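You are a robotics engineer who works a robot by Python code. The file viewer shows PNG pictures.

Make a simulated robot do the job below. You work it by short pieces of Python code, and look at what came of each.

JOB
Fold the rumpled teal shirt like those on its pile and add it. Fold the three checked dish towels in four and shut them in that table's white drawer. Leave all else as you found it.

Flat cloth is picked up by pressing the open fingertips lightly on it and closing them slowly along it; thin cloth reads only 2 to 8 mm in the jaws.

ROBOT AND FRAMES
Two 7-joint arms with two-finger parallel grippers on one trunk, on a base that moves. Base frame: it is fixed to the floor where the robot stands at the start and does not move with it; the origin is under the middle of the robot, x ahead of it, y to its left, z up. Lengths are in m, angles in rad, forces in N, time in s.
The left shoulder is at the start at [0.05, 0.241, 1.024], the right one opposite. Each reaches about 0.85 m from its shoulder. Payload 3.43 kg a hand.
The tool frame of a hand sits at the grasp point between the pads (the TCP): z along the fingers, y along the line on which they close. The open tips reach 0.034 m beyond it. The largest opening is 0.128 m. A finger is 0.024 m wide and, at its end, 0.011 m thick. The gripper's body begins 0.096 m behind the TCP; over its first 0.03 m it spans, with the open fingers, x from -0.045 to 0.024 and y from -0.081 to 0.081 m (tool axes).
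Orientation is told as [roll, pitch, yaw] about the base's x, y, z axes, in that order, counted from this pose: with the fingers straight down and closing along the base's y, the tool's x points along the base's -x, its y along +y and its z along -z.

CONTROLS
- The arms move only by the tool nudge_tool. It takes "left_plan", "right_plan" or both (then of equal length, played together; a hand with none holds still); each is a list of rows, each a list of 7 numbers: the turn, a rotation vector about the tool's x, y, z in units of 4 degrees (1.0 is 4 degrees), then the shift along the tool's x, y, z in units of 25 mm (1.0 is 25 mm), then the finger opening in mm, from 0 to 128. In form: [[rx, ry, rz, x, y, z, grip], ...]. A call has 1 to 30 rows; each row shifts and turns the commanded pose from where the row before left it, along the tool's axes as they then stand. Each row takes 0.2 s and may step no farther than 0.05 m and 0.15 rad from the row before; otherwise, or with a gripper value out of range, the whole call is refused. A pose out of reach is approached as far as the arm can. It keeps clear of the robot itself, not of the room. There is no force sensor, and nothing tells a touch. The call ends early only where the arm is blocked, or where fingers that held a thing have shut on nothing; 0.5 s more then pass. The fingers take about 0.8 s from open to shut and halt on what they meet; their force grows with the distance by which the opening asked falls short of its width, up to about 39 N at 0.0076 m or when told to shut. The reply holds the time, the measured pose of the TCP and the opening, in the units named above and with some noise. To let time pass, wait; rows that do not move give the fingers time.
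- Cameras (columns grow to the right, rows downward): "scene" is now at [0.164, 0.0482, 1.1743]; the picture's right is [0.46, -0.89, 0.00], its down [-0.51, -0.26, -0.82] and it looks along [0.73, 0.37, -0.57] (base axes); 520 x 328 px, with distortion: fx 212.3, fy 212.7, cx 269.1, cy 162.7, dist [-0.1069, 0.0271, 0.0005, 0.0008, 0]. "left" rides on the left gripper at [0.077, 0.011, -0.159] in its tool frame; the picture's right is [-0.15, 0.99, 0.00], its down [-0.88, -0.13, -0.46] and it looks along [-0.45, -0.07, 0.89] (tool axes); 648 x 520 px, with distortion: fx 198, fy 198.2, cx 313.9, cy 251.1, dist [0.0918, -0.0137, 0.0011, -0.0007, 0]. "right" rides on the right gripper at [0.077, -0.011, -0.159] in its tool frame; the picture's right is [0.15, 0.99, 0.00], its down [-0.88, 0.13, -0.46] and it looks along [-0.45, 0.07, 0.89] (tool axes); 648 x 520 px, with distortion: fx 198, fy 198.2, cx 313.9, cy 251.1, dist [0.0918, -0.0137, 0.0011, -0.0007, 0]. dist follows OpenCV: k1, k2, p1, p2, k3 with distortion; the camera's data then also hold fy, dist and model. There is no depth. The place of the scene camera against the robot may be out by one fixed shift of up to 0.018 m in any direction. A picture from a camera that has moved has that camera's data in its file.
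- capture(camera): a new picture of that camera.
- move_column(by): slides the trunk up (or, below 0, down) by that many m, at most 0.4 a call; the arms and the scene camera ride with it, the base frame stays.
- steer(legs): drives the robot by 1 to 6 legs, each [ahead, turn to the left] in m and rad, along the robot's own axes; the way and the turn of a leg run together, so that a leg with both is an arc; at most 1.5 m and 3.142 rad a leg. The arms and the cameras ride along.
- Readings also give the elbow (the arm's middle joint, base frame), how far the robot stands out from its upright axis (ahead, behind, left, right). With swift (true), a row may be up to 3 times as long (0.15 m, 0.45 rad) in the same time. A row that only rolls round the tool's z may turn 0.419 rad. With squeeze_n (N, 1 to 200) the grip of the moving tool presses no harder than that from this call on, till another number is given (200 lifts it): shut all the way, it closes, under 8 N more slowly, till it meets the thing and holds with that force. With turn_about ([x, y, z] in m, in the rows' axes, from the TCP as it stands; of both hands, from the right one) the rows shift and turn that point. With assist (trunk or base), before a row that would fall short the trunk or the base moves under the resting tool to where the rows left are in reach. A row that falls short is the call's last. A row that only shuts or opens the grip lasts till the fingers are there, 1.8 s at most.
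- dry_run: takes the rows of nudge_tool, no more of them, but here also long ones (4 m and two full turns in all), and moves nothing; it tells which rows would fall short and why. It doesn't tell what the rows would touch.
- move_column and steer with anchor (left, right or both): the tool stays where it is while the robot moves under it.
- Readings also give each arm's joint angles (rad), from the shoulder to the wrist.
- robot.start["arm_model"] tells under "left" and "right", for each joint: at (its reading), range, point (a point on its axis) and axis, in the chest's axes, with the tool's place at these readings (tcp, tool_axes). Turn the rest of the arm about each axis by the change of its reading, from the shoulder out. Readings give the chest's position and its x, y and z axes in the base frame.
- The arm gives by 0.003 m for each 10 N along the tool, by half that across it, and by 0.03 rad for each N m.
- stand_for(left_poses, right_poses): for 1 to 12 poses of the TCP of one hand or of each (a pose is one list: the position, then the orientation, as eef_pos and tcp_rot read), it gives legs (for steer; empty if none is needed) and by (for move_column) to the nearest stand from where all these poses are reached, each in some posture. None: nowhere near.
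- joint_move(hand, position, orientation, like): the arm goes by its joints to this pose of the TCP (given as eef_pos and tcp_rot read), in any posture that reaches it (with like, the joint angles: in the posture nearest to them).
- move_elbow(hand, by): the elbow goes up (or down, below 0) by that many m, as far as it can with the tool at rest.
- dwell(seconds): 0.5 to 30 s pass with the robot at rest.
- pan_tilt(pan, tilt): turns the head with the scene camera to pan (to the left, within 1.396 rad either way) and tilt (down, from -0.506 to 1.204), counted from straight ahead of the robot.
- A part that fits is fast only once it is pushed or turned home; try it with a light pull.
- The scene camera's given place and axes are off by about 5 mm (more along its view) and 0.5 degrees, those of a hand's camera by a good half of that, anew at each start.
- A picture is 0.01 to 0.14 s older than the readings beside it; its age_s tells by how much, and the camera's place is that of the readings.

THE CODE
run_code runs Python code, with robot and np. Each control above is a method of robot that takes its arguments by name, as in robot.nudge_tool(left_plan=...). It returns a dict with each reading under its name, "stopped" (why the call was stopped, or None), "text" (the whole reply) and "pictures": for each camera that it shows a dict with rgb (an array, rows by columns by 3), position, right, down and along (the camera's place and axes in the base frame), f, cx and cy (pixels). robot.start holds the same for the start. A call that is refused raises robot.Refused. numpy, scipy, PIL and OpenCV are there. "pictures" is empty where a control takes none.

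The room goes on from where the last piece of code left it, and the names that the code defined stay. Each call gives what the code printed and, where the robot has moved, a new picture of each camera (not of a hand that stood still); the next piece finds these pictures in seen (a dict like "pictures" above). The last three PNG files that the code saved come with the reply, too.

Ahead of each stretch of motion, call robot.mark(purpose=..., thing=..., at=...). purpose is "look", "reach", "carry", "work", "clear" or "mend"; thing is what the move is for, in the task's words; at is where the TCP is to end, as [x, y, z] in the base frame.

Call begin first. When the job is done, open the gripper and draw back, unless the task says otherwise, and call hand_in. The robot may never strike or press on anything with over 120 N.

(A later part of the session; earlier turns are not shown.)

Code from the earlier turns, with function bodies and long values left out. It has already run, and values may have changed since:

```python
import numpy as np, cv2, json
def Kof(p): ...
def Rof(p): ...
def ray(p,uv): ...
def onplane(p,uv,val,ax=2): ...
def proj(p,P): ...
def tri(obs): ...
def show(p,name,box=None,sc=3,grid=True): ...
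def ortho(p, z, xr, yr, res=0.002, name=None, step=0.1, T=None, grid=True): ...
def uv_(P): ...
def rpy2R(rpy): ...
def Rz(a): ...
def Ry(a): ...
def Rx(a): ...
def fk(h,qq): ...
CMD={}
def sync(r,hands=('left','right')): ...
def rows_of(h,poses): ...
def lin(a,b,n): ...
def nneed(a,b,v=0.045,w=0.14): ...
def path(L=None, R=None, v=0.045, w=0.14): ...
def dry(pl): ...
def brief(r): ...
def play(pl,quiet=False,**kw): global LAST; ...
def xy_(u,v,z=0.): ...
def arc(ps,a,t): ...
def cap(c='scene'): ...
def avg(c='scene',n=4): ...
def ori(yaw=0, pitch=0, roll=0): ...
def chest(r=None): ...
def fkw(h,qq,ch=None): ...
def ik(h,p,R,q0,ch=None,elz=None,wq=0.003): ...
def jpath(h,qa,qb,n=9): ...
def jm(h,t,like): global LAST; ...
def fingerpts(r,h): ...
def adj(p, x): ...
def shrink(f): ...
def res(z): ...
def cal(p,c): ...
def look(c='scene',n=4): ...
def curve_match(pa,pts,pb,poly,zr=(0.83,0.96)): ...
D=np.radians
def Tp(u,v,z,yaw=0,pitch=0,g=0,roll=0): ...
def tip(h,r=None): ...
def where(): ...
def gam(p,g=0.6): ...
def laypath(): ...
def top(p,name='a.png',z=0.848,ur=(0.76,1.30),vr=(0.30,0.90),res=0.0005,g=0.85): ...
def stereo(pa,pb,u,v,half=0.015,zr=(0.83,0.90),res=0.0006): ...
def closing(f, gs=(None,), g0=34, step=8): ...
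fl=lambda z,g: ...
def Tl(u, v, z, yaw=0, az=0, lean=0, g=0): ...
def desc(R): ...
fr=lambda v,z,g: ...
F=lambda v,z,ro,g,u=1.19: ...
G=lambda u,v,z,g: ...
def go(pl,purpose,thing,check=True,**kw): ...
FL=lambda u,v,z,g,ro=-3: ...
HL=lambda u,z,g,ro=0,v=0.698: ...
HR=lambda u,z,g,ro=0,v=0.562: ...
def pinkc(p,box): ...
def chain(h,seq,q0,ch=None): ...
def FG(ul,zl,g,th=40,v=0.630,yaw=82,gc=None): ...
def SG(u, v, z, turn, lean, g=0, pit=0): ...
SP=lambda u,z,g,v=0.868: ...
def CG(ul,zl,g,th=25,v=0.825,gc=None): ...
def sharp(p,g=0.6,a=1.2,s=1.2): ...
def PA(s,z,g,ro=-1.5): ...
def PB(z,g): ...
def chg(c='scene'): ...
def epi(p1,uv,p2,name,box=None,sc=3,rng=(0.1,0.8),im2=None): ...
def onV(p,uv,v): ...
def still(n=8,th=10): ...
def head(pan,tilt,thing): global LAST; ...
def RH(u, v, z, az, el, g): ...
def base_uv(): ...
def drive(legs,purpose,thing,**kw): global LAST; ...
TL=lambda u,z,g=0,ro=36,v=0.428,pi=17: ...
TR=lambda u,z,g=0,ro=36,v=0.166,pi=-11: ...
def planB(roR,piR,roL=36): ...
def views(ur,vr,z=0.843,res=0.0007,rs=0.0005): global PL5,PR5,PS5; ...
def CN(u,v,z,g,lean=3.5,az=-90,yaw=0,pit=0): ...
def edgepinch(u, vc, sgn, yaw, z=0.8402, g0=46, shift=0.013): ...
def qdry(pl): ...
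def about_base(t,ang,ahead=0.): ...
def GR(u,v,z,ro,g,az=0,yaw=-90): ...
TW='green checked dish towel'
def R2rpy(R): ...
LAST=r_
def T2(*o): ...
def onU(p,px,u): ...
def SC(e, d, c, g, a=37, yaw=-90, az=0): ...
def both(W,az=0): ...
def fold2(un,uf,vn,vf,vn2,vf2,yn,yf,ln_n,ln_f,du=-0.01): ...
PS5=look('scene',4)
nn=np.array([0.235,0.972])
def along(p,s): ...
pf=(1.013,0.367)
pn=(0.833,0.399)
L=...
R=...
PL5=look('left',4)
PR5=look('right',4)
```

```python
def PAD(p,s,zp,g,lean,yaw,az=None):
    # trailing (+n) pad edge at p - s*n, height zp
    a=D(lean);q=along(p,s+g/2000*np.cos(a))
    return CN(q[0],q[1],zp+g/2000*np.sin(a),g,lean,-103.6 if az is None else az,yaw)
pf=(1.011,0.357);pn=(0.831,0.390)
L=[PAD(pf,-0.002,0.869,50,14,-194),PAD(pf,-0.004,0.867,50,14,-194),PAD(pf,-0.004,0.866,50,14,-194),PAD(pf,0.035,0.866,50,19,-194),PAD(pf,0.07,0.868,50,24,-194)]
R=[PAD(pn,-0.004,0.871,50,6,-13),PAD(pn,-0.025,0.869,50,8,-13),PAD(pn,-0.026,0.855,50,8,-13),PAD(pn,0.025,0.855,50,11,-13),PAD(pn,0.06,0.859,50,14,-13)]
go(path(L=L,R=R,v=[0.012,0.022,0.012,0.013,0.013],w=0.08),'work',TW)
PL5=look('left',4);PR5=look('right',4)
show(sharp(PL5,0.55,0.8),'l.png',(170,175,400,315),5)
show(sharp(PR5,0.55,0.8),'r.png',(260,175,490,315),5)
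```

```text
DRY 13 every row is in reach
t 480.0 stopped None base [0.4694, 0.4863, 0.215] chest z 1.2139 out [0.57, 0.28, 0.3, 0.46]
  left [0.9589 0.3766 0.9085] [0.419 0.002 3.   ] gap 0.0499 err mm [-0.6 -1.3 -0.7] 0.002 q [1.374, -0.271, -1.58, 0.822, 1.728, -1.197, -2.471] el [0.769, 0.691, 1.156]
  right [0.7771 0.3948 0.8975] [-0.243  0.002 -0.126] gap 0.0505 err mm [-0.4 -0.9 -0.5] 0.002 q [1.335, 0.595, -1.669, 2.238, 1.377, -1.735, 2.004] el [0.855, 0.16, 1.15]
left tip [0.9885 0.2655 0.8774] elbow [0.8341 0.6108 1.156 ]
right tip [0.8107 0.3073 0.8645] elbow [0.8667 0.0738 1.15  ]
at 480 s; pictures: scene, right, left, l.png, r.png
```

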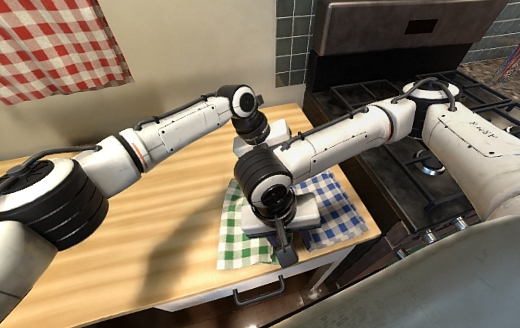

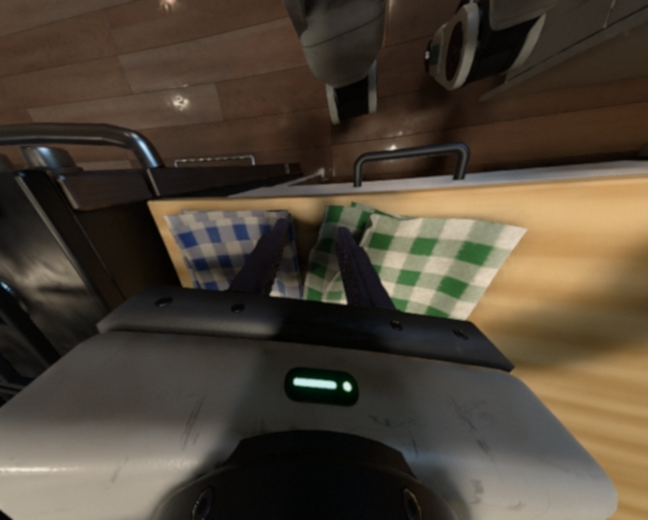

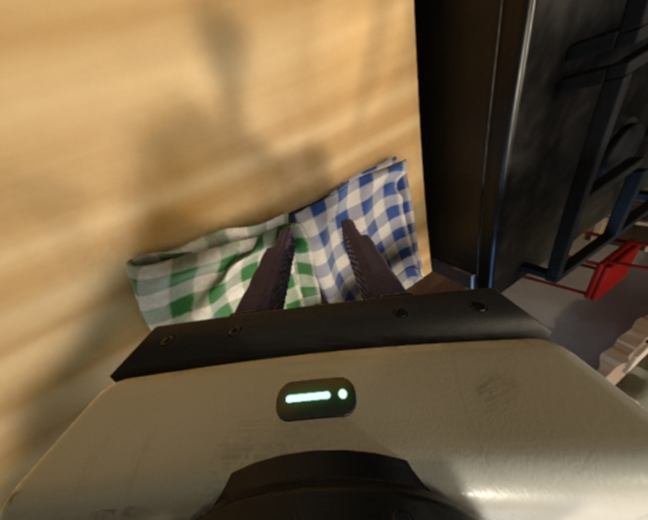

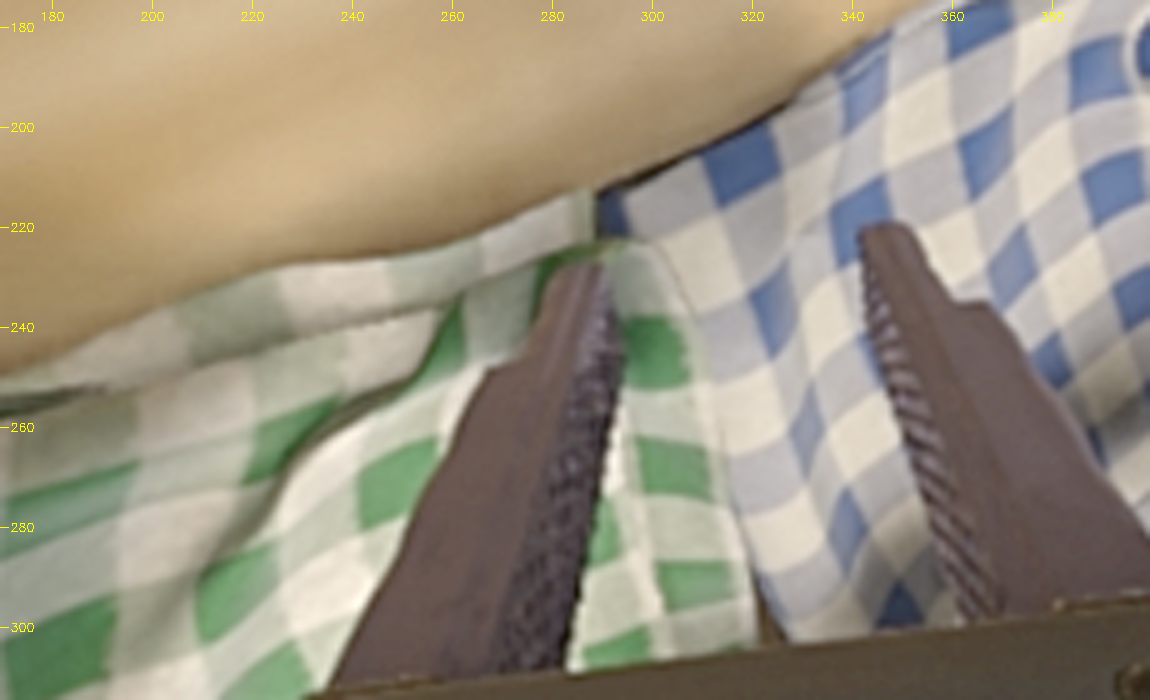

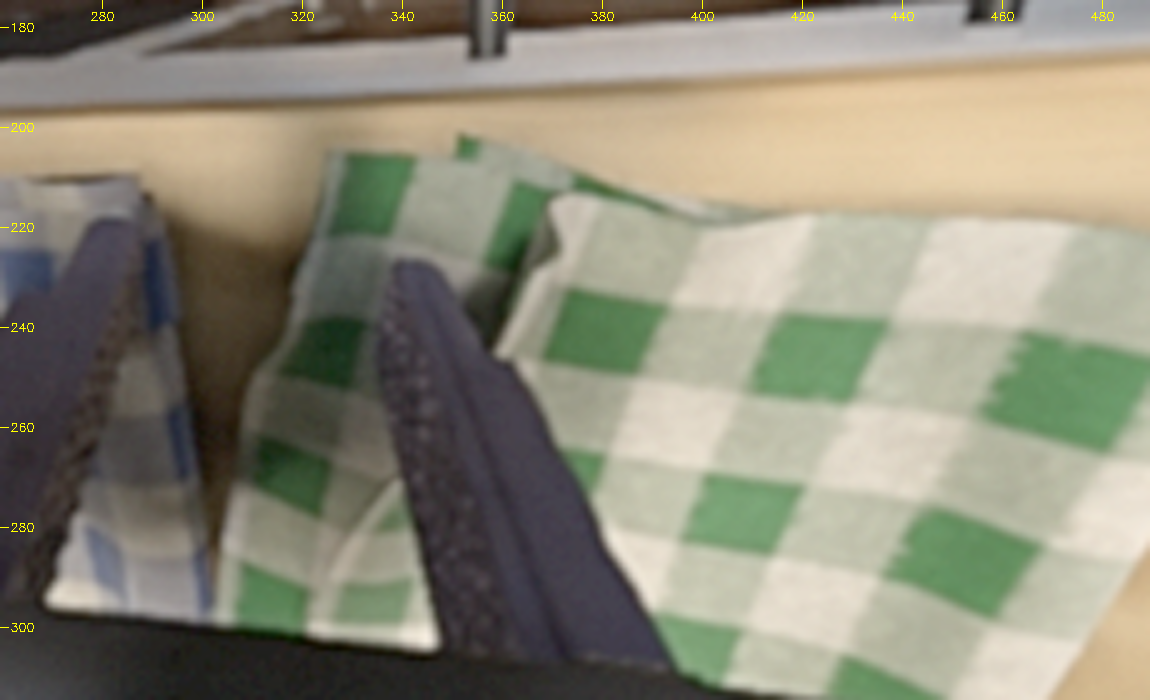

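```python
L=[CN(0.99,0.265,0.90,50,24,-100,-194),CN(1.02,0.36,0.96,50,12,-100,-190),CN(1.05,0.46,0.99,50,4,-100,-180)]
R=[CN(0.811,0.305,0.888,50,13,-100,-13),CN(0.815,0.295,0.925,50,10,-100,-13),CN(0.82,0.285,0.95,50,8,-100,-13)]
go(path(L=L,R=R,v=[0.015,0.04,0.04],w=0.1),'clear',TW)
views((0.76,1.08),(0.22,0.54),z=0.848)
show(sharp(PR5,0.55,0.8),'r.png',(290,165,450,300),6)
```

```text
DRY 8 every row is in reach
t 482.2 stopped None base [0.4694, 0.4863, 0.215] chest z 1.2126 out [0.64, 0.28, 0.29, 0.51]
  left [0.9986 0.5641 1.0235] [ 0.07  -0.009 -3.044] gap 0.0499 err mm [-0.4 -0.8 -0.4] 0.004 q [1.693, 0.003, -1.623, 0.993, 1.754, -1.546, -2.267] el [0.771, 0.777, 1.249]
  right [0.7875 0.3698 0.9839] [-0.143 -0.012 -0.126] gap 0.0505 err mm [-0.3 -0.4  0.2] 0.006 q [1.485, 0.784, -1.463, 2.381, 1.602, -1.785, 1.937] el [0.839, 0.108, 1.195]
left tip [1.0496 0.4592 0.9896] elbow [0.8447 0.6961 1.249 ]
right tip [0.8198 0.2845 0.9502] elbow [0.8456 0.0237 1.195 ]
at 482 s; pictures: scene, right, left, t.png, a.png, r.png
```

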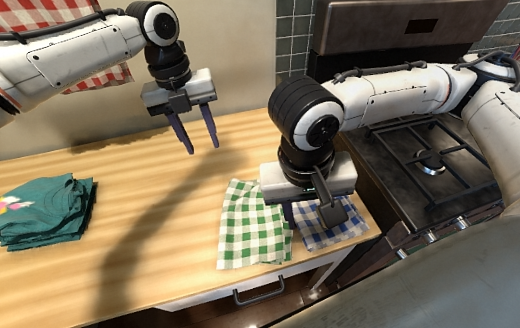

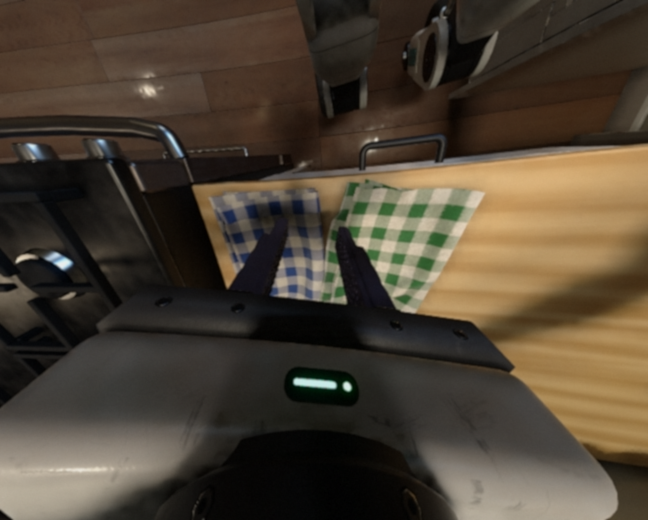

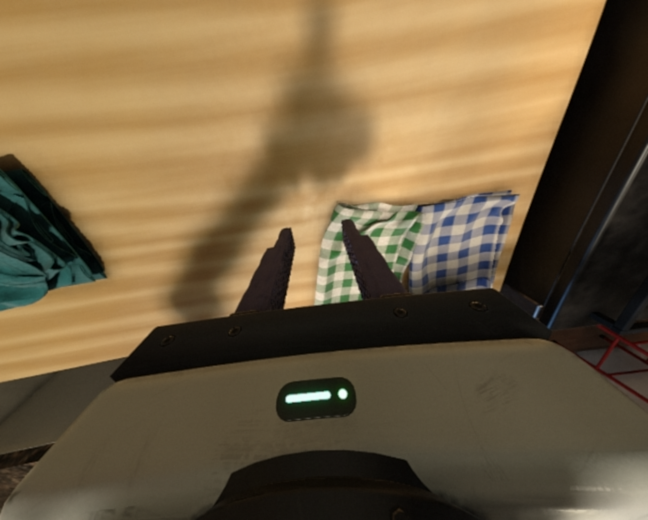

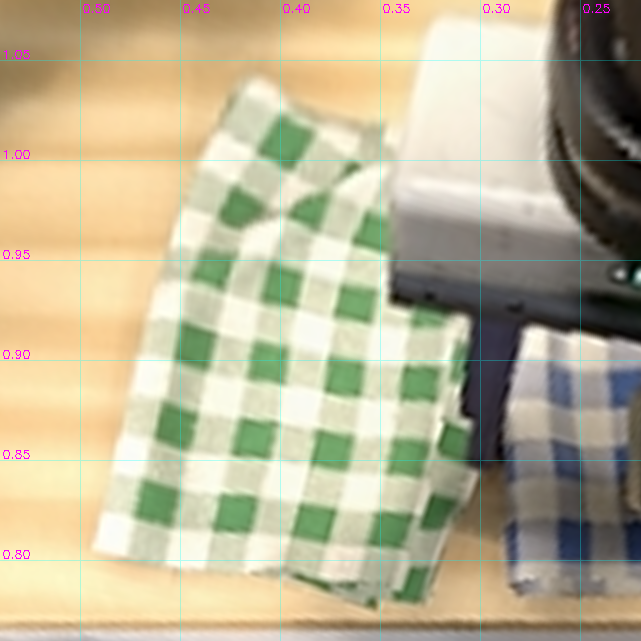

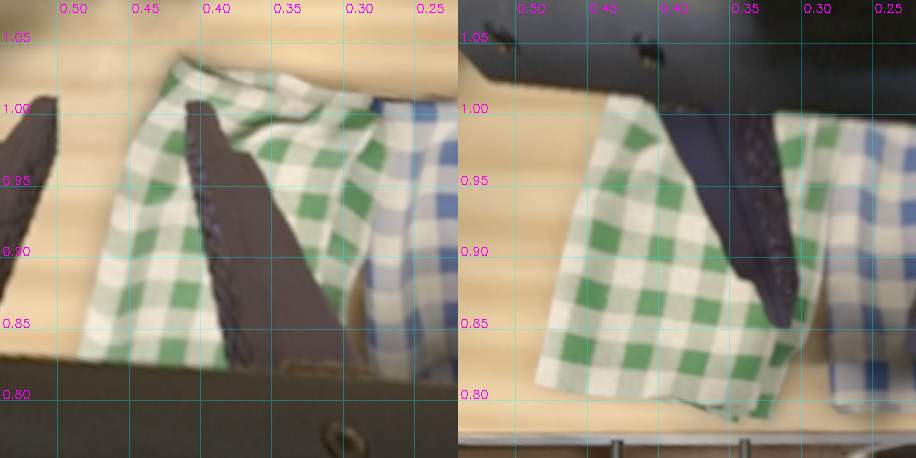

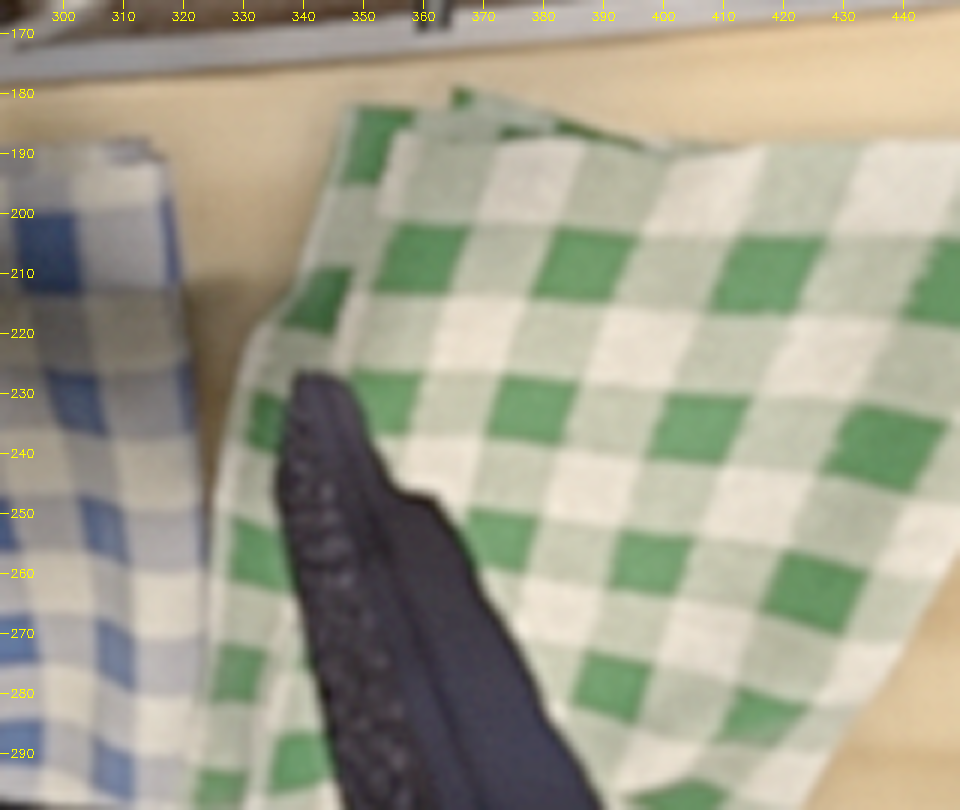

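```python
TW='red checked dish towel'
head(0.25,0.72,TW)
PS5=look('scene',5);PL5=look('left',3)
show(gam(PS5,0.8),'s.png',None,2)
top(PL5,'a.png',0.86,(0.90,1.25),(0.70,1.0),0.0005,0.7)
top(PS5,'t.png',0.845,(0.76,1.25),(0.40,1.05),0.0007,0.8)
```

```text
at 484 s; pictures: scene, s.png, a.png, t.png
```

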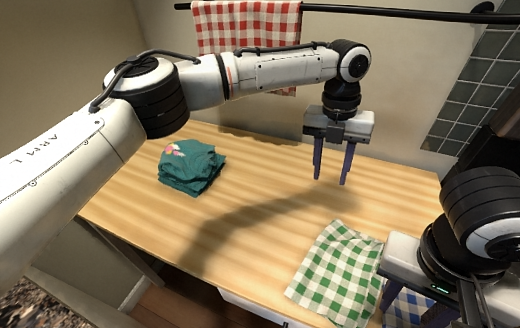

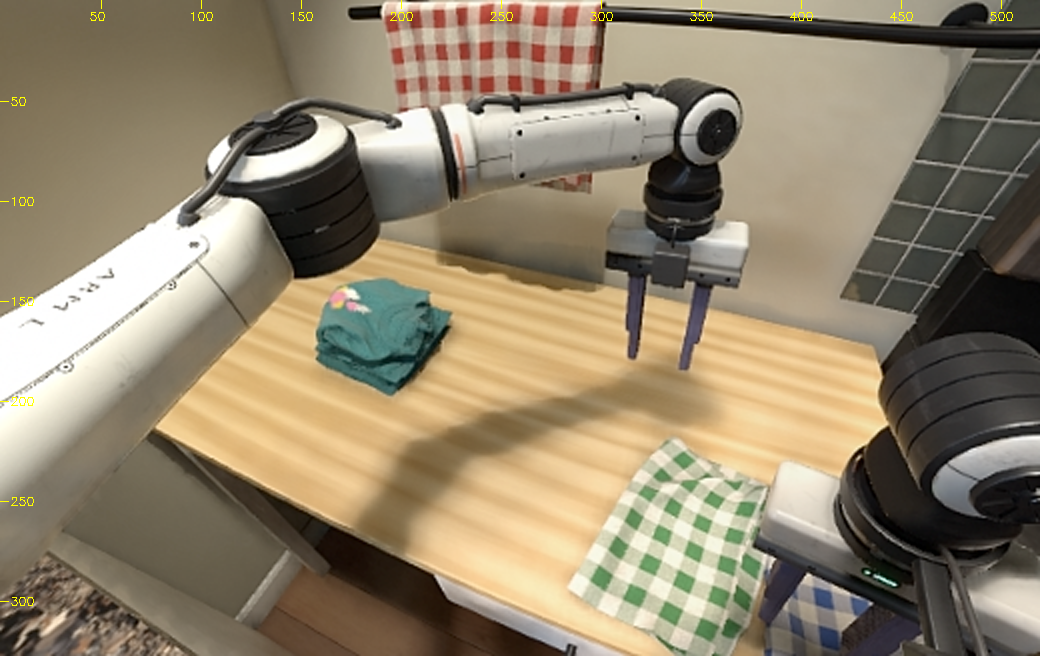

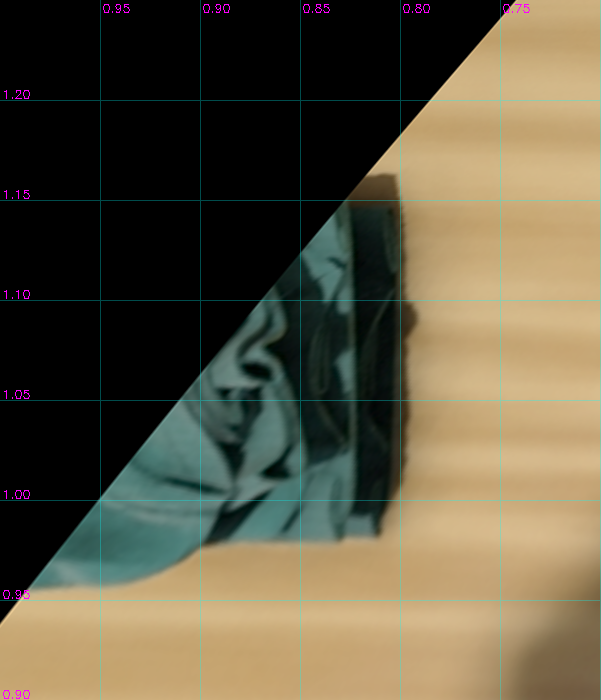

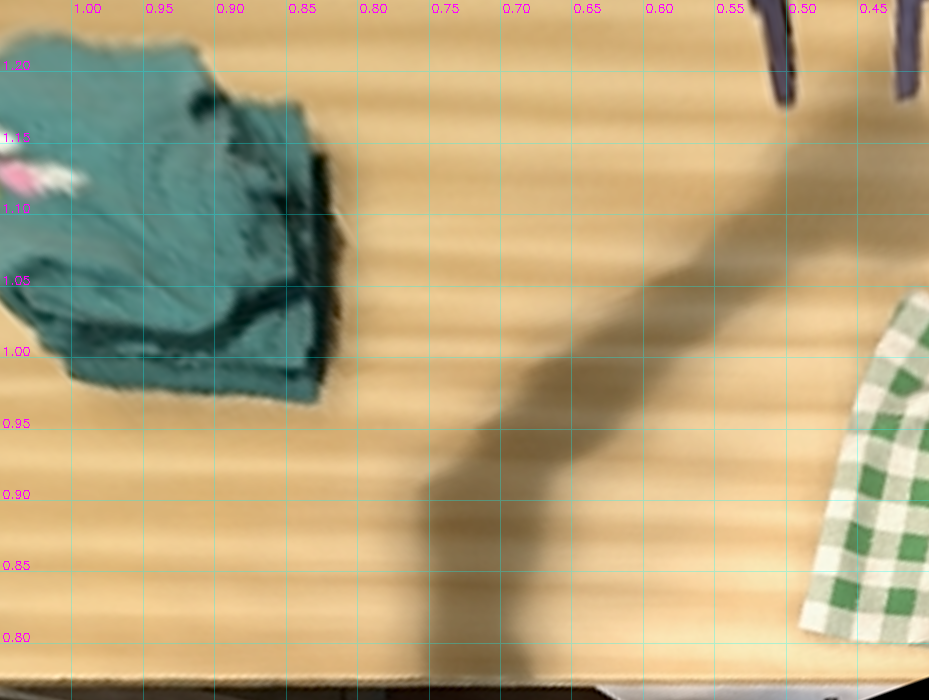

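```python
for px in [(192,3),(200,52),(301,3),(296,95)]: print(px,onU(PS5,px,1.225))
def redpath(aR,azR,aL=22,azL=0):
    eR=(1.228,0.642,1.107);eL=(1.228,0.90,1.10)
    L=[Tl(1.08,0.72,1.06,-130,0,50,50),GR(1.13,0.88,1.09,100,50),SC(eL,-0.03,0.017,50,aL,az=azL),SC(eL,0.026,0.014,40,aL,az=azL)]
    R=[Tl(0.97,0.42,1.04,40,10,50,50),GR(1.12,0.58,1.09,100,50,azR,90),SC(eR,-0.03,0.017,50,aR,90,azR),SC(eR,0.024,0.014,40,aR,90,azR)]
    return L,R
for ang,ah in ((0,0),(0.05,0.03),(0.1,0),(0.15,0),(0.2,0),(0.15,0.03),(0.25,0)):
  for aR,azR in ((22,0),(22,12),(32,0),(32,12)):
    L,R=redpath(aR,azR)
    L=[about_base(t,ang,ah) for t in L];R=[about_base(t,ang,ah) for t in R]
    tx=qdry(path(L=L,R=R,v=0.1,w=0.3))
    print(ang,ah,aR,azR,' | '.join(x[:135] for x in tx.split('\n')))
```

```text
(192, 3) [1.225  0.8983 1.3211]
(200, 52) [1.225  0.9014 1.1951]
(301, 3) [1.225  0.6026 1.321 ]
(296, 95) [1.225  0.5994 1.101 ]
0 0 22 0 right hand would fall short: row 11, 12 (row 11: the arm would meet the robot's body; short by 0.084 m and 0.175 rad; no clear posture 
0 0 22 12 right hand would fall short: row 12 (row 12: the arm would meet the robot's body; short by 0.015 m and 0.0 rad; the last pose is in rea
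0 0 32 0 right hand would fall short: row 11, 12, 13 (row 11: the arm would meet the robot's body; short by 0.044 m and 0.175 rad; no clear post
0 0 32 12 right hand would fall short: row 12, 13 (row 12: the arm would meet the robot's body; short by 0.03 m and 0.122 rad; the last pose is i
0.05 0.03 22 0 right hand would fall short: row 5, 10, 11, 12 (row 5: joint 4 at its end (1 is at the shoulder); short by 0.022 m and 0.175 rad; the l
0.05 0.03 22 12 right hand would fall short: row 5 (row 5: joint 4 at its end (1 is at the shoulder); short by 0.022 m and 0.175 rad; another posture o
0.05 0.03 32 0 right hand would fall short: row 5, 10, 11, 12, 13 (row 5: joint 4 at its end (1 is at the shoulder); short by 0.022 m and 0.175 rad; n
0.05 0.03 32 12 right hand would fall short: row 5, 12 (row 5: joint 4 at its end (1 is at the shoulder); short by 0.022 m and 0.175 rad; another postu
0.1 0 22 0 right hand would fall short: row 10, 11 (row 10: the arm would meet the robot's body; short by 0.025 m and 0.052 rad; the last pose is 
0.1 0 22 12 every row is in reach
0.1 0 32 0 right hand would fall short: row 11, 12 (row 11: the arm would meet the robot's body; short by 0.048 m and 0.192 rad; no clear posture 
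0.1 0 32 12 every row is in reach
0.15 0 22 0 right hand would fall short: row 4, 10 (row 4: joint 4 at its end (1 is at the shoulder); short by 0.018 m and 0.14 rad; another postur
0.15 0 22 12 right hand would fall short: row 4 (row 4: joint 4 at its end (1 is at the shoulder); short by 0.018 m and 0.14 rad; the last pose is i
0.15 0 32 0 right hand would fall short: row 4, 11, 12 (row 4: joint 4 at its end (1 is at the shoulder); short by 0.018 m and 0.14 rad; no clear p
0.15 0 32 12 right hand would fall short: row 4 (row 4: joint 4 at its end (1 is at the shoulder); short by 0.018 m and 0.14 rad; the last pose is i
0.2 0 22 0 right hand would fall short: row 3, 4 (row 3: joint 4 at its end (1 is at the shoulder); short by 0.006 m and 0.052 rad; the last pose 
0.2 0 22 12 right hand would fall short: row 3, 4 (row 3: joint 4 at its end (1 is at the shoulder); short by 0.006 m and 0.052 rad; the last pose 
0.2 0 32 0 right hand would fall short: row 3, 4, 11, 12 (row 3: joint 4 at its end (1 is at the shoulder); short by 0.006 m and 0.052 rad; no cle
0.2 0 32 12 right hand would fall short: row 3, 4 (row 3: joint 4 at its end (1 is at the shoulder); short by 0.006 m and 0.052 rad; the last pose 
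0.15 0.03 22 0 right hand would fall short: row 3, 4, 5, 9 (row 3: joint 4 at its end (1 is at the shoulder); short by 0.02 m and 0.192 rad; another p
0.15 0.03 22 12 right hand would fall short: row 3, 4, 5 (row 3: joint 4 at its end (1 is at the shoulder); short by 0.02 m and 0.192 rad; the last pos
0.15 0.03 32 0 right hand would fall short: row 3, 4, 5, 9, 11 (row 3: joint 4 at its end (1 is at the shoulder); short by 0.02 m and 0.192 rad; anoth
0.15 0.03 32 12 right hand would fall short: row 3, 4, 5 (row 3: joint 4 at its end (1 is at the shoulder); short by 0.02 m and 0.192 rad; the last pos
0.25 0 22 0 right hand would fall short: row 3, 4, 5 (row 3: joint 4 at its end (1 is at the shoulder); short by 0.015 m and 0.14 rad; the last pos
0.25 0 22 12 right hand would fall short: row 3, 4, 5 (row 3: joint 4 at its end (1 is at the shoulder); short by 0.015 m and 0.14 rad; the last pos
0.25 0 32 0 right hand would fall short: row 3, 4, 5 (row 3: joint 4 at its end (1 is at the shoulder); short by 0.015 m and 0.14 rad; the last pos
0.25 0 32 12 right hand would fall short: row 3, 4, 5 (row 3: joint 4 at its end (1 is at the shoulder); short by 0.015 m and 0.14 rad; the last pos
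at 484 s; pictures: scene
```

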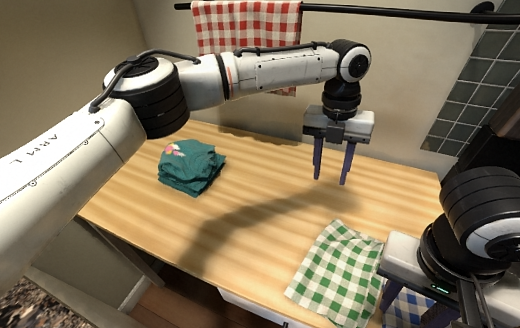

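```python
AZ=-12.;O=np.array([0.812,0.503]);e1=np.array([np.cos(D(AZ)),np.sin(D(AZ))]);e2=np.array([-e1[1],e1[0]])
def RL(s,t): return O+s*e1+t*e2
def bothR(W):
    # s along the lay, z, roll, t of left, t of right, dz, grip
    return [GR(*RL(s,tl),z+dz,ro,g,AZ) for s,z,ro,tl,tr,dz,g in W],[GR(*RL(s,tr),z,ro,g,AZ,90) for s,z,ro,tl,tr,dz,g in W]
eR=(1.228,0.642,1.107);eL=(1.228,0.882,1.10)
L1=[Tl(1.08,0.74,1.07,-130,0,50,60),GR(1.13,0.882,1.10,100,70),SC(eL,-0.03,0.029,70,21),SC(eL,0.026,0.029,70,21)]
R1=[Tl(1.04,0.44,1.05,40,10,48,56),GR(1.12,0.61,1.10,100,56,6,90),SC(eR,-0.03,0.022,56,30,90,6),SC(eR,0.024,0.022,56,30,90,6)]
L2=[GR(1.10,0.875,1.2,95,0),GR(0.98,0.85,1.3,60,0,-6)];R2=[GR(1.09,0.61,1.2,97,0,3,90),GR(0.95,0.57,1.3,60,0,-5,90)]
L3,R3=bothR([(0.05,1.335,28,0.305,0.02,0,0),(-0.005,1.33,15,0.305,0.02,0,0),(-0.008,1.308,14,0.305,0.02,0,0),(0.075,1.25,20,0.305,0.02,0,0),(0.31,1.04,31,0.305,0.02,0,0),(0.12,0.965,28,0.305,0.02,0,0),(0.033,0.857,24,0.305,0.02,0,0),(0.01,0.868,14,0.305,0.02,0,46)])
for ang in (0.12,0.17):
    L=[about_base(t,ang) for t in L1+L2+L3];R=[about_base(t,ang) for t in R1+R2+R3]
    pl={'left':L,'right':R}
    print(ang,qdry(pl))
```

```text
0.12 right hand would fall short: row 6, 7, 8, 9, 10, 11, 12, 13, 14 (row 6: the arm would meet the robot's body; short by 0.111 m and 0.401 rad; another posture of the arm reaches the last pose; with assist the robot looks for a place from which the rows are in reach)
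0.17 right hand would fall short: row 7, 8, 9 (row 7: the arm would meet the robot's body; short by 0.083 m and 0.471 rad; another posture of the arm reaches the last pose; with assist the robot looks for a place from which the rows are in reach)
at 484 s; pictures: scene
```

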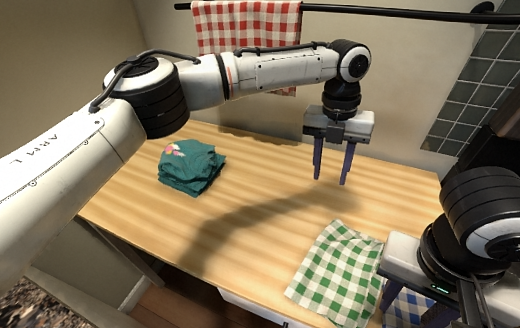

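```python
def two(t,a1,a2,ah):
    # turn a1 in place, then leg (ah,a2)
    b=LAST['robot x, y, heading'];c=np.array([b[0],b[1],0.]);th=b[2]+a1+a2/2
    d=ah*np.array([np.cos(th),np.sin(th),0.]);Q=Rz(-a1-a2)
    return (c+Q@(t[0]-c-d),Q@t[1],t[2])
for a2,ah in ((0,-0.05),(0,-0.08),(0,-0.11),(-0.08,-0.08),(0.08,-0.06)):
    L=[about_base(t,0.17) for t in L1+L2[:1]]+[two(t,0.17,a2,ah) for t in L2[1:]+L3];R=[about_base(t,0.17) for t in R1+R2[:1]]+[two(t,0.17,a2,ah) for t in R2[1:]+R3]
    print(a2,ah,qdry({'left':L,'right':R})[:300])
chain('right',[(str(i),two(t,0.17,0,-0.08)) for i,t in enumerate(R2[1:]+R3)],[2.3,0.2,-2.0,1.8,1.1,-1.3,0.3]);
```

```text
0 -0.05 every row is in reach
0 -0.08 left hand would fall short: row 11 (row 11: joint 4 at its end (1 is at the shoulder); short by 0.051 m and 0.035 rad; another posture of the arm reaches the last pose; with assist the robot looks for a place from which the rows are in reach)
0 -0.11 left hand would fall short: row 11, 12 (row 11: joint 4 at its end (1 is at the shoulder); short by 0.124 m and 0.07 rad; another posture of the arm reaches the last pose; with assist the robot looks for a place from which the rows are in reach)
-0.08 -0.08 left hand would fall short: row 11 (row 11: the arm is stretched; short by 0.01 m and 0.0 rad; another posture of the arm reaches the last pose; with assist the robot looks for a place from which the rows are in reach)
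0.08 -0.06 left hand would fall short: row 11 (row 11: the arm is stretched; short by 0.049 m and 0.035 rad; another posture of the arm reaches the last pose; with assist the robot looks for a place from which the rows are in reach)
0      [ 75.3 -14.7  60. ] [ 2.46 -0.07 -1.79  1.45  1.46 -1.67  0.17] 0.0 wrist [0.82  0.563 1.435] elbow [0.782 0.265 1.449] d 0.483
1      [ 68.3 -21.7  28. ] [ 2.47  0.02 -1.55  1.16  1.9  -1.98  0.03] 0.0 wrist [0.834 0.508 1.573] elbow [0.78  0.236 1.457] d 0.533
2      [ 68.3 -21.7  15. ] [ 2.52 -0.01 -1.59  1.07  2.18 -1.99  0.07] 0.0 wrist [0.836 0.507 1.591] elbow [0.769 0.243 1.464] d 0.545
3      [ 68.3 -21.7  14. ] [ 2.49  0.03 -1.59  1.17  2.19 -1.94  0.12] 0.0 wrist [0.838 0.507 1.57 ] elbow [0.777 0.234 1.459] d 0.531
4      [ 68.3 -21.7  20. ] [ 2.39  0.13 -1.7   1.33  2.01 -1.78  0.07] 0.0 wrist [0.89  0.486 1.504] elbow [0.806 0.205 1.437] d 0.505
5      [ 68.3 -21.7  31. ] [ 1.97  0.22 -2.06  1.22  1.53 -1.28 -0.09] 0.0 wrist [1.065 0.416 1.271] elbow [0.881 0.184 1.323] d 0.524
6      [ 68.3 -21.7  28. ] [ 1.99  0.13 -2.04  1.77  1.47 -1.33  0.53] 0.0001 wrist [0.9   0.482 1.203] elbow [0.879 0.21  1.329] d 0.418
7      [ 68.3 -21.7  24. ] [ 1.78 -0.03 -2.12  1.82  1.33 -1.28  0.83] 0.0 wrist [0.834 0.508 1.104] elbow [0.891 0.262 1.267] d 0.407
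8      [ 68.3 -21.7  14. ] [ 1.77  0.06 -2.03  1.82  1.46 -1.24  0.69] 0.0 wrist [0.854 0.5   1.13 ] elbow [0.895 0.235 1.266] d 0.407
at 484 s; pictures: scene
```

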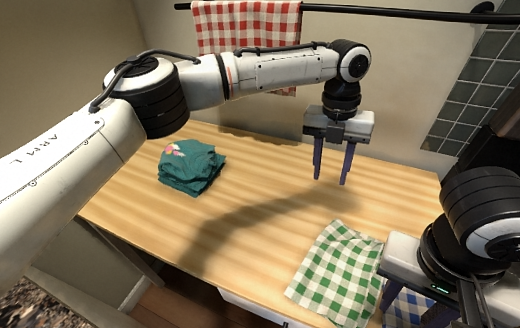

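```python
drive([[0,0.17]],'reach',TW)
L=[Tl(1.07,0.76,1.07,-130,0,50,60),GR(1.13,0.882,1.10,100,70)]
R=[Tl(1.04,0.45,1.05,40,10,48,56),GR(1.12,0.61,1.10,100,56,6,90)]
go(path(L=L,R=R,v=0.04,w=0.14),'reach',TW)
PS5=look('scene',5);PL5=look('left',5);PR5=look('right',5)
PLa,PRa,PSa=PL5,PR5,PS5
show(gam(PL5,0.6),'l.png',(255,150,435,310),5);show(gam(PR5,0.6),'r.png',(195,130,375,300),5)
show(gam(PS5,0.7),'s.png',(220,20,370,140),6)
```

```text
None [0.5138 0.4386 0.283 ]
left tip [1.0378 0.5485 0.9897] elbow [0.7956 0.7473 1.249 ]
right tip [0.8409 0.3381 0.9499] elbow [0.9102 0.0866 1.194 ]
DRY 18 every row is in reach
t 489.5 stopped None base [0.4674, 0.4878, 0.383] chest z 1.2136 out [0.73, 0.28, 0.51, 0.3]
  left [1.0024 0.9874 1.0945] [ 1.744  0.    -1.471] gap 0.0711 err mm [-0.6  0.3  0.4] 0.001 q [0.501, 0.709, -0.487, 1.62, -0.592, -0.122, -0.164] el [0.474, 0.956, 1.01]
  right [1.0207 0.7122 1.0939] [-1.747  0.002  1.779] gap 0.0565 err mm [-0.   0.2 -0.2] 0.004 q [1.789, -0.199, -2.356, 1.578, 0.297, -1.81, 0.789] el [0.852, 0.46, 1.265]
left tip [1.1295 0.8824 1.1004] elbow [0.5671 0.9039 1.01  ]
right tip [1.12   0.6104 1.0999] elbow [0.8937 0.3726 1.265 ]
at 490 s; pictures: scene, right, left, l.png, r.png, s.png
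```

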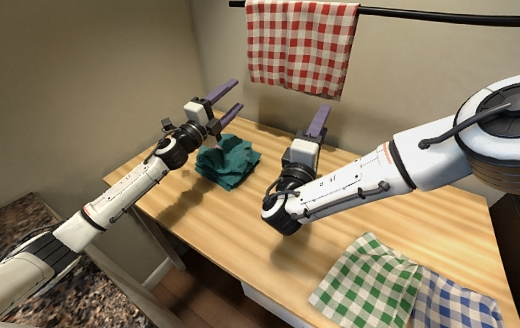

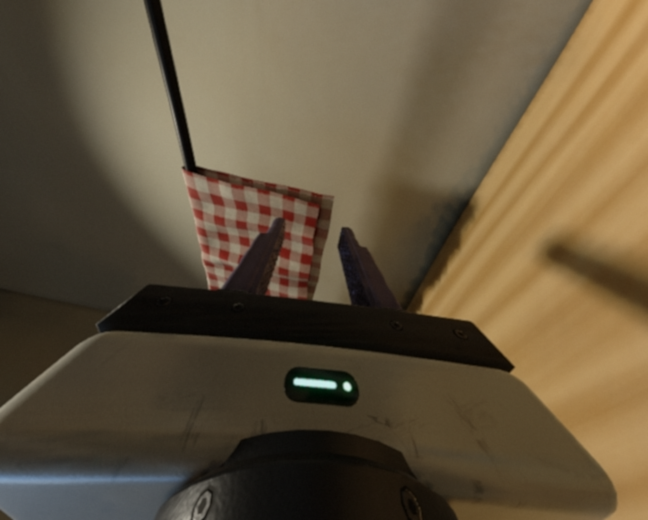

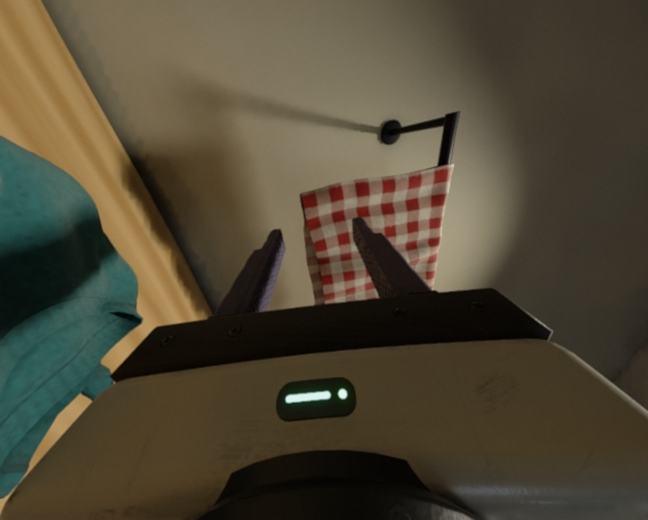

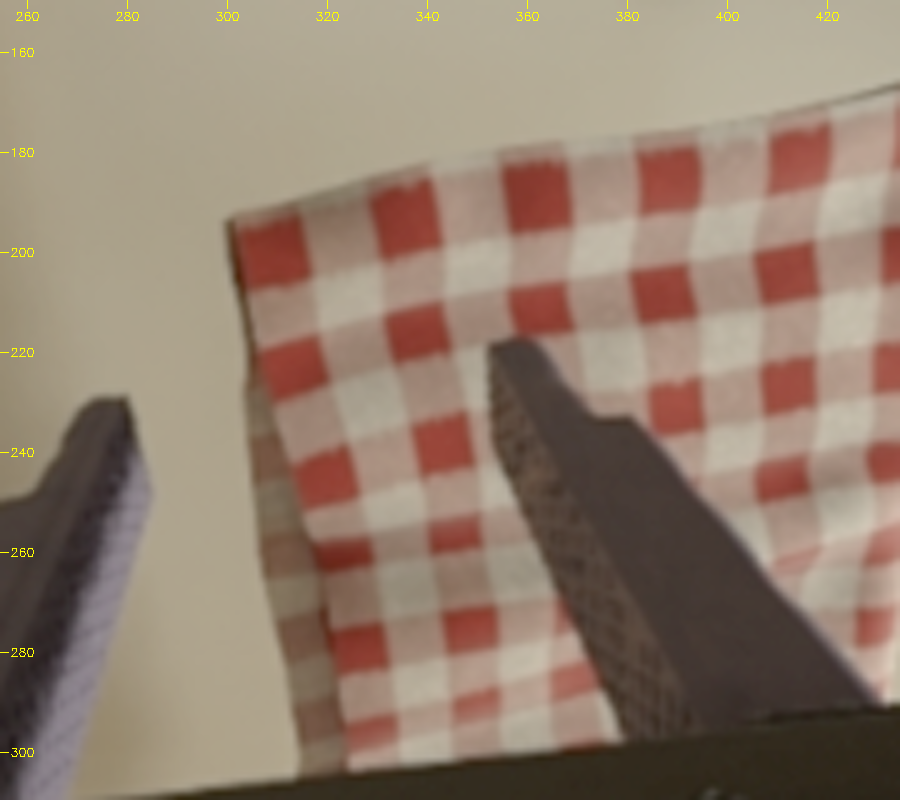

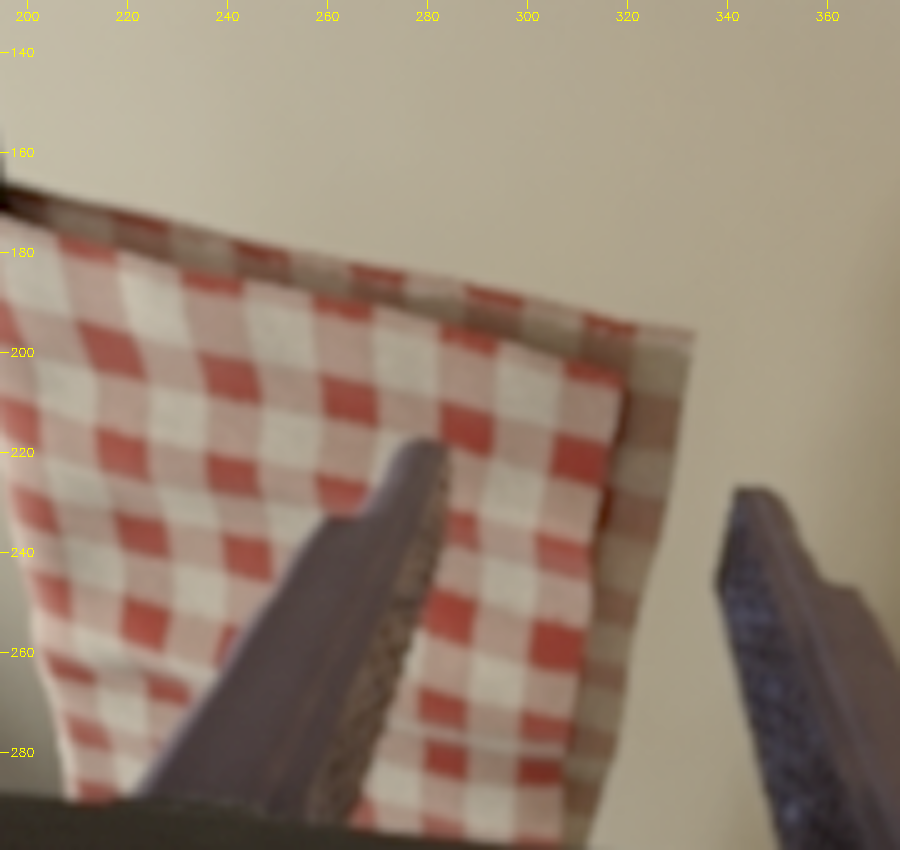

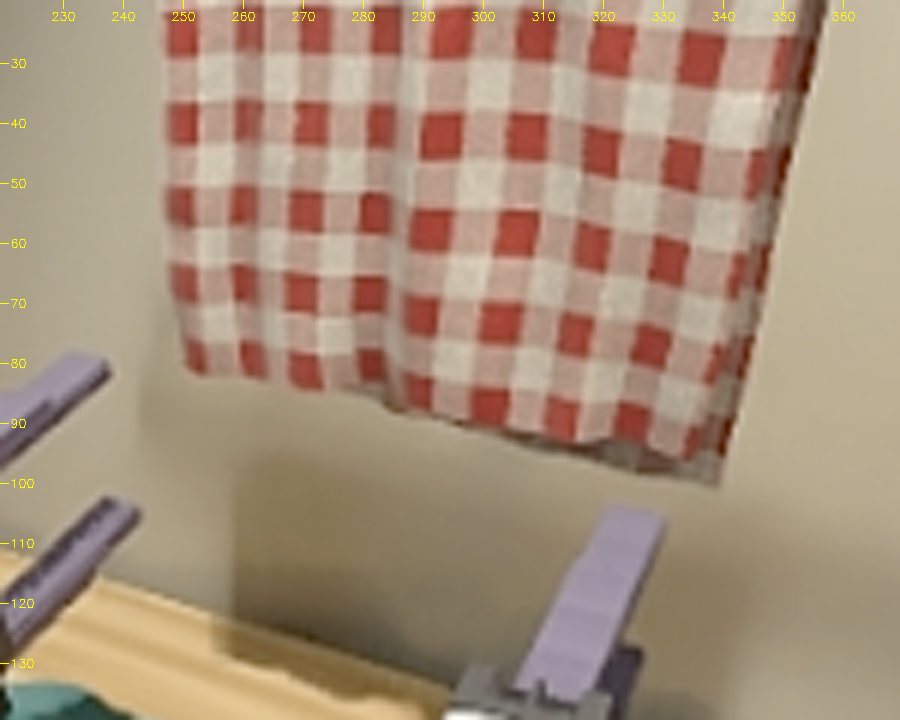

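```python
T2((PS5,(251.5,81.7)),(PL5,(301.8,196)));T2((PS5,(254,82)),(PL5,(304.2,207.5)));T2((PS5,(260.5,82)),(PL5,(306,219.5)))
print('R');T2((PS5,(333.5,96)),(PR5,(318.7,208)));T2((PS5,(326.5,93.5)),(PR5,(316.5,219)));T2((PS5,(321.5,92.5)),(PR5,(315,227)));T2((PS5,(339.3,100.3)),(PR5,(333.3,196)))
for h,P in (('left',PL5),('right',PR5)):
    p,R,g=CMD[h]
    for s in (1,-1):
        for x in (0.012,-0.012):
            X=p+R@np.array([x,s*g/2000,0.034]);print(h,uv_(X)[0].round(3),proj(PS5,X)[0].round(1),proj(P,X)[0].round(1))
# scale check from the vertical period along the edges
for u in (1.21,1.22,1.23,1.24):
    print(u,[onU(PL5,p,u)[2] for p in [(304.2,207.5),(316.8,204),(331,200.5),(342.8,198.5),(356,196.5),(368.8,195),(383,193.5)]],[onU(PR5,p,u)[2] for p in [(316.5,219),(305.8,216.3),(293.8,212.5),(282.5,210),(270.3,206.5),(258.7,204)]])
```

```text
[1.229  0.9013 1.0965] [array([-0.6, -1.2]), array([-2.3,  2.1])]
[1.2242 0.8869 1.098 ] [array([-0.4, -0.8]), array([-1.4,  1.2])]
[1.2325 0.8666 1.0986] [array([-0.3, -0.7]), array([-1.1,  1. ])]
R
[1.2255 0.6213 1.107 ] [array([ 0.2, -0. ]), array([0. , 0.3])]
[1.2295 0.6421 1.1081] [array([ 0.5, -0.1]), array([0.1, 0.8])]
[1.2285 0.6562 1.1084] [array([ 0.6, -0.1]), array([0.1, 1.1])]
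[1.2459 0.6066 1.0897] [array([ 0.4, -0. ]), array([-0. ,  0.8])]
left [1.124 0.894 1.134] [231.3  79.8] [350.1 218.8]
left [1.124 0.87  1.134] [238.   81.2] [351.6 240.8]
left [1.136 0.894 1.066] [236.4 100.3] [280.8 228.8]
left [1.136 0.87  1.066] [242.6 102. ] [285.9 249.8]
right [1.126 0.599 1.072] [327.9 125.4] [339.  226.7]
right [1.124 0.622 1.072] [318.5 123.3] [334.3 247.7]
right [1.116 0.598 1.128] [330.9 107. ] [283.8 218.8]
right [1.114 0.621 1.128] [320.7 105. ] [282.  240.6]
1.21 [np.float64(1.0991), np.float64(1.1169), np.float64(1.137), np.float64(1.1537), np.float64(1.1725), np.float64(1.1909), np.float64(1.2114)] [np.float64(1.1062), np.float64(1.1225), np.float64(1.141), np.float64(1.1583), np.float64(1.1771), np.float64(1.195)]
1.22 [np.float64(1.1), np.float64(1.1185), np.float64(1.1393), np.float64(1.1566), np.float64(1.1762), np.float64(1.1952), np.float64(1.2165)] [np.float64(1.1073), np.float64(1.1243), np.float64(1.1435), np.float64(1.1615), np.float64(1.1809), np.float64(1.1994)]
1.23 [np.float64(1.1008), np.float64(1.12), np.float64(1.1416), np.float64(1.1596), np.float64(1.1798), np.float64(1.1995), np.float64(1.2216)] [np.float64(1.1085), np.float64(1.1261), np.float64(1.146), np.float64(1.1646), np.float64(1.1847), np.float64(1.2039)]
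1.24 [np.float64(1.1017), np.float64(1.1215), np.float64(1.1439), np.float64(1.1625), np.float64(1.1834), np.float64(1.2038), np.float64(1.2266)] [np.float64(1.1097), np.float64(1.1279), np.float64(1.1484), np.float64(1.1677), np.float64(1.1885), np.float64(1.2084)]
at 490 s; pictures: none, as the robot has not moved
```

```python
print(onU(PL5,(301.3,193),1.23),onU(PR5,(319.7,204),1.232))
robot.mark(purpose='reach',thing=TW,at=[float(x) for x in CMD['left'][0]])
r_=robot.move_elbow(hand='left',by=0.2);LAST=r_;print(r_['stopped']);brief(r_);where()
eL=(1.23,0.888,1.100);eR=(1.233,0.637,1.108)
L=[SC(eL,-0.025,0.028,70,21)];R=[SC(eR,-0.025,0.021,56,30,90,6)]
go(path(L=L,R=R,v=0.025,w=0.08),'reach',TW)
PS5=look('scene',5);PL5=look('left',5);PR5=look('right',5)
show(gam(PL5,0.6),'l.png',(255,150,415,300),6);show(gam(PR5,0.6),'r.png',(225,150,385,300),6)
```

```text
[1.23   0.9075 1.1004] [1.232  0.6168 1.1073]
None
t 492.3 stopped None base [0.4674, 0.4878, 0.383] chest z 1.2123 out [0.73, 0.28, 0.55, 0.3]
  left [1.0022 0.9875 1.0948] [ 1.745  0.    -1.471] gap 0.0711 err mm [-0.8  0.4  0.7] 0.000 q [1.627, 0.923, -2.171, 1.623, -1.009, -0.826, 1.1] el [0.522, 1.021, 1.212]
  right [1.0207 0.7122 1.0939] [-1.747  0.002  1.777] gap 0.0565 err mm [-0.   0.2 -0.2] 0.003 q [1.792, -0.199, -2.354, 1.58, 0.298, -1.81, 0.787] el [0.852, 0.459, 1.265]
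left tip [1.1293 0.8825 1.1007] elbow [0.6213 0.9638 1.212 ]
right tip [1.12   0.6103 1.0999] elbow [0.8936 0.3716 1.265 ]
DRY 5 every row is in reach
t 494.7 stopped None base [0.4674, 0.4878, 0.383] chest z 1.2124 out [0.8, 0.28, 0.49, 0.3]
  left [1.0703 1.0009 1.1047] [ 1.937  0.002 -1.468] gap 0.0711 err mm [-0.1  1.  -0.3] 0.003 q [1.449, 0.665, -2.046, 1.164, -1.194, -0.93, 1.351] el [0.592, 0.985, 1.172]
  right [1.1029 0.7449 1.0963] [-2.093  0.002  1.777] gap 0.0565 err mm [-0.   0.5 -0.4] 0.003 q [1.415, -0.218, -2.323, 0.885, -0.246, -1.625, 0.721] el [0.847, 0.464, 1.152]
left tip [1.1966 0.8891 1.1169] elbow [0.6874 0.921  1.172 ]
right tip [1.2011 0.6342 1.1133] elbow [0.8891 0.3771 1.152 ]
at 495 s; pictures: scene, right, left, l.png, r.png
```

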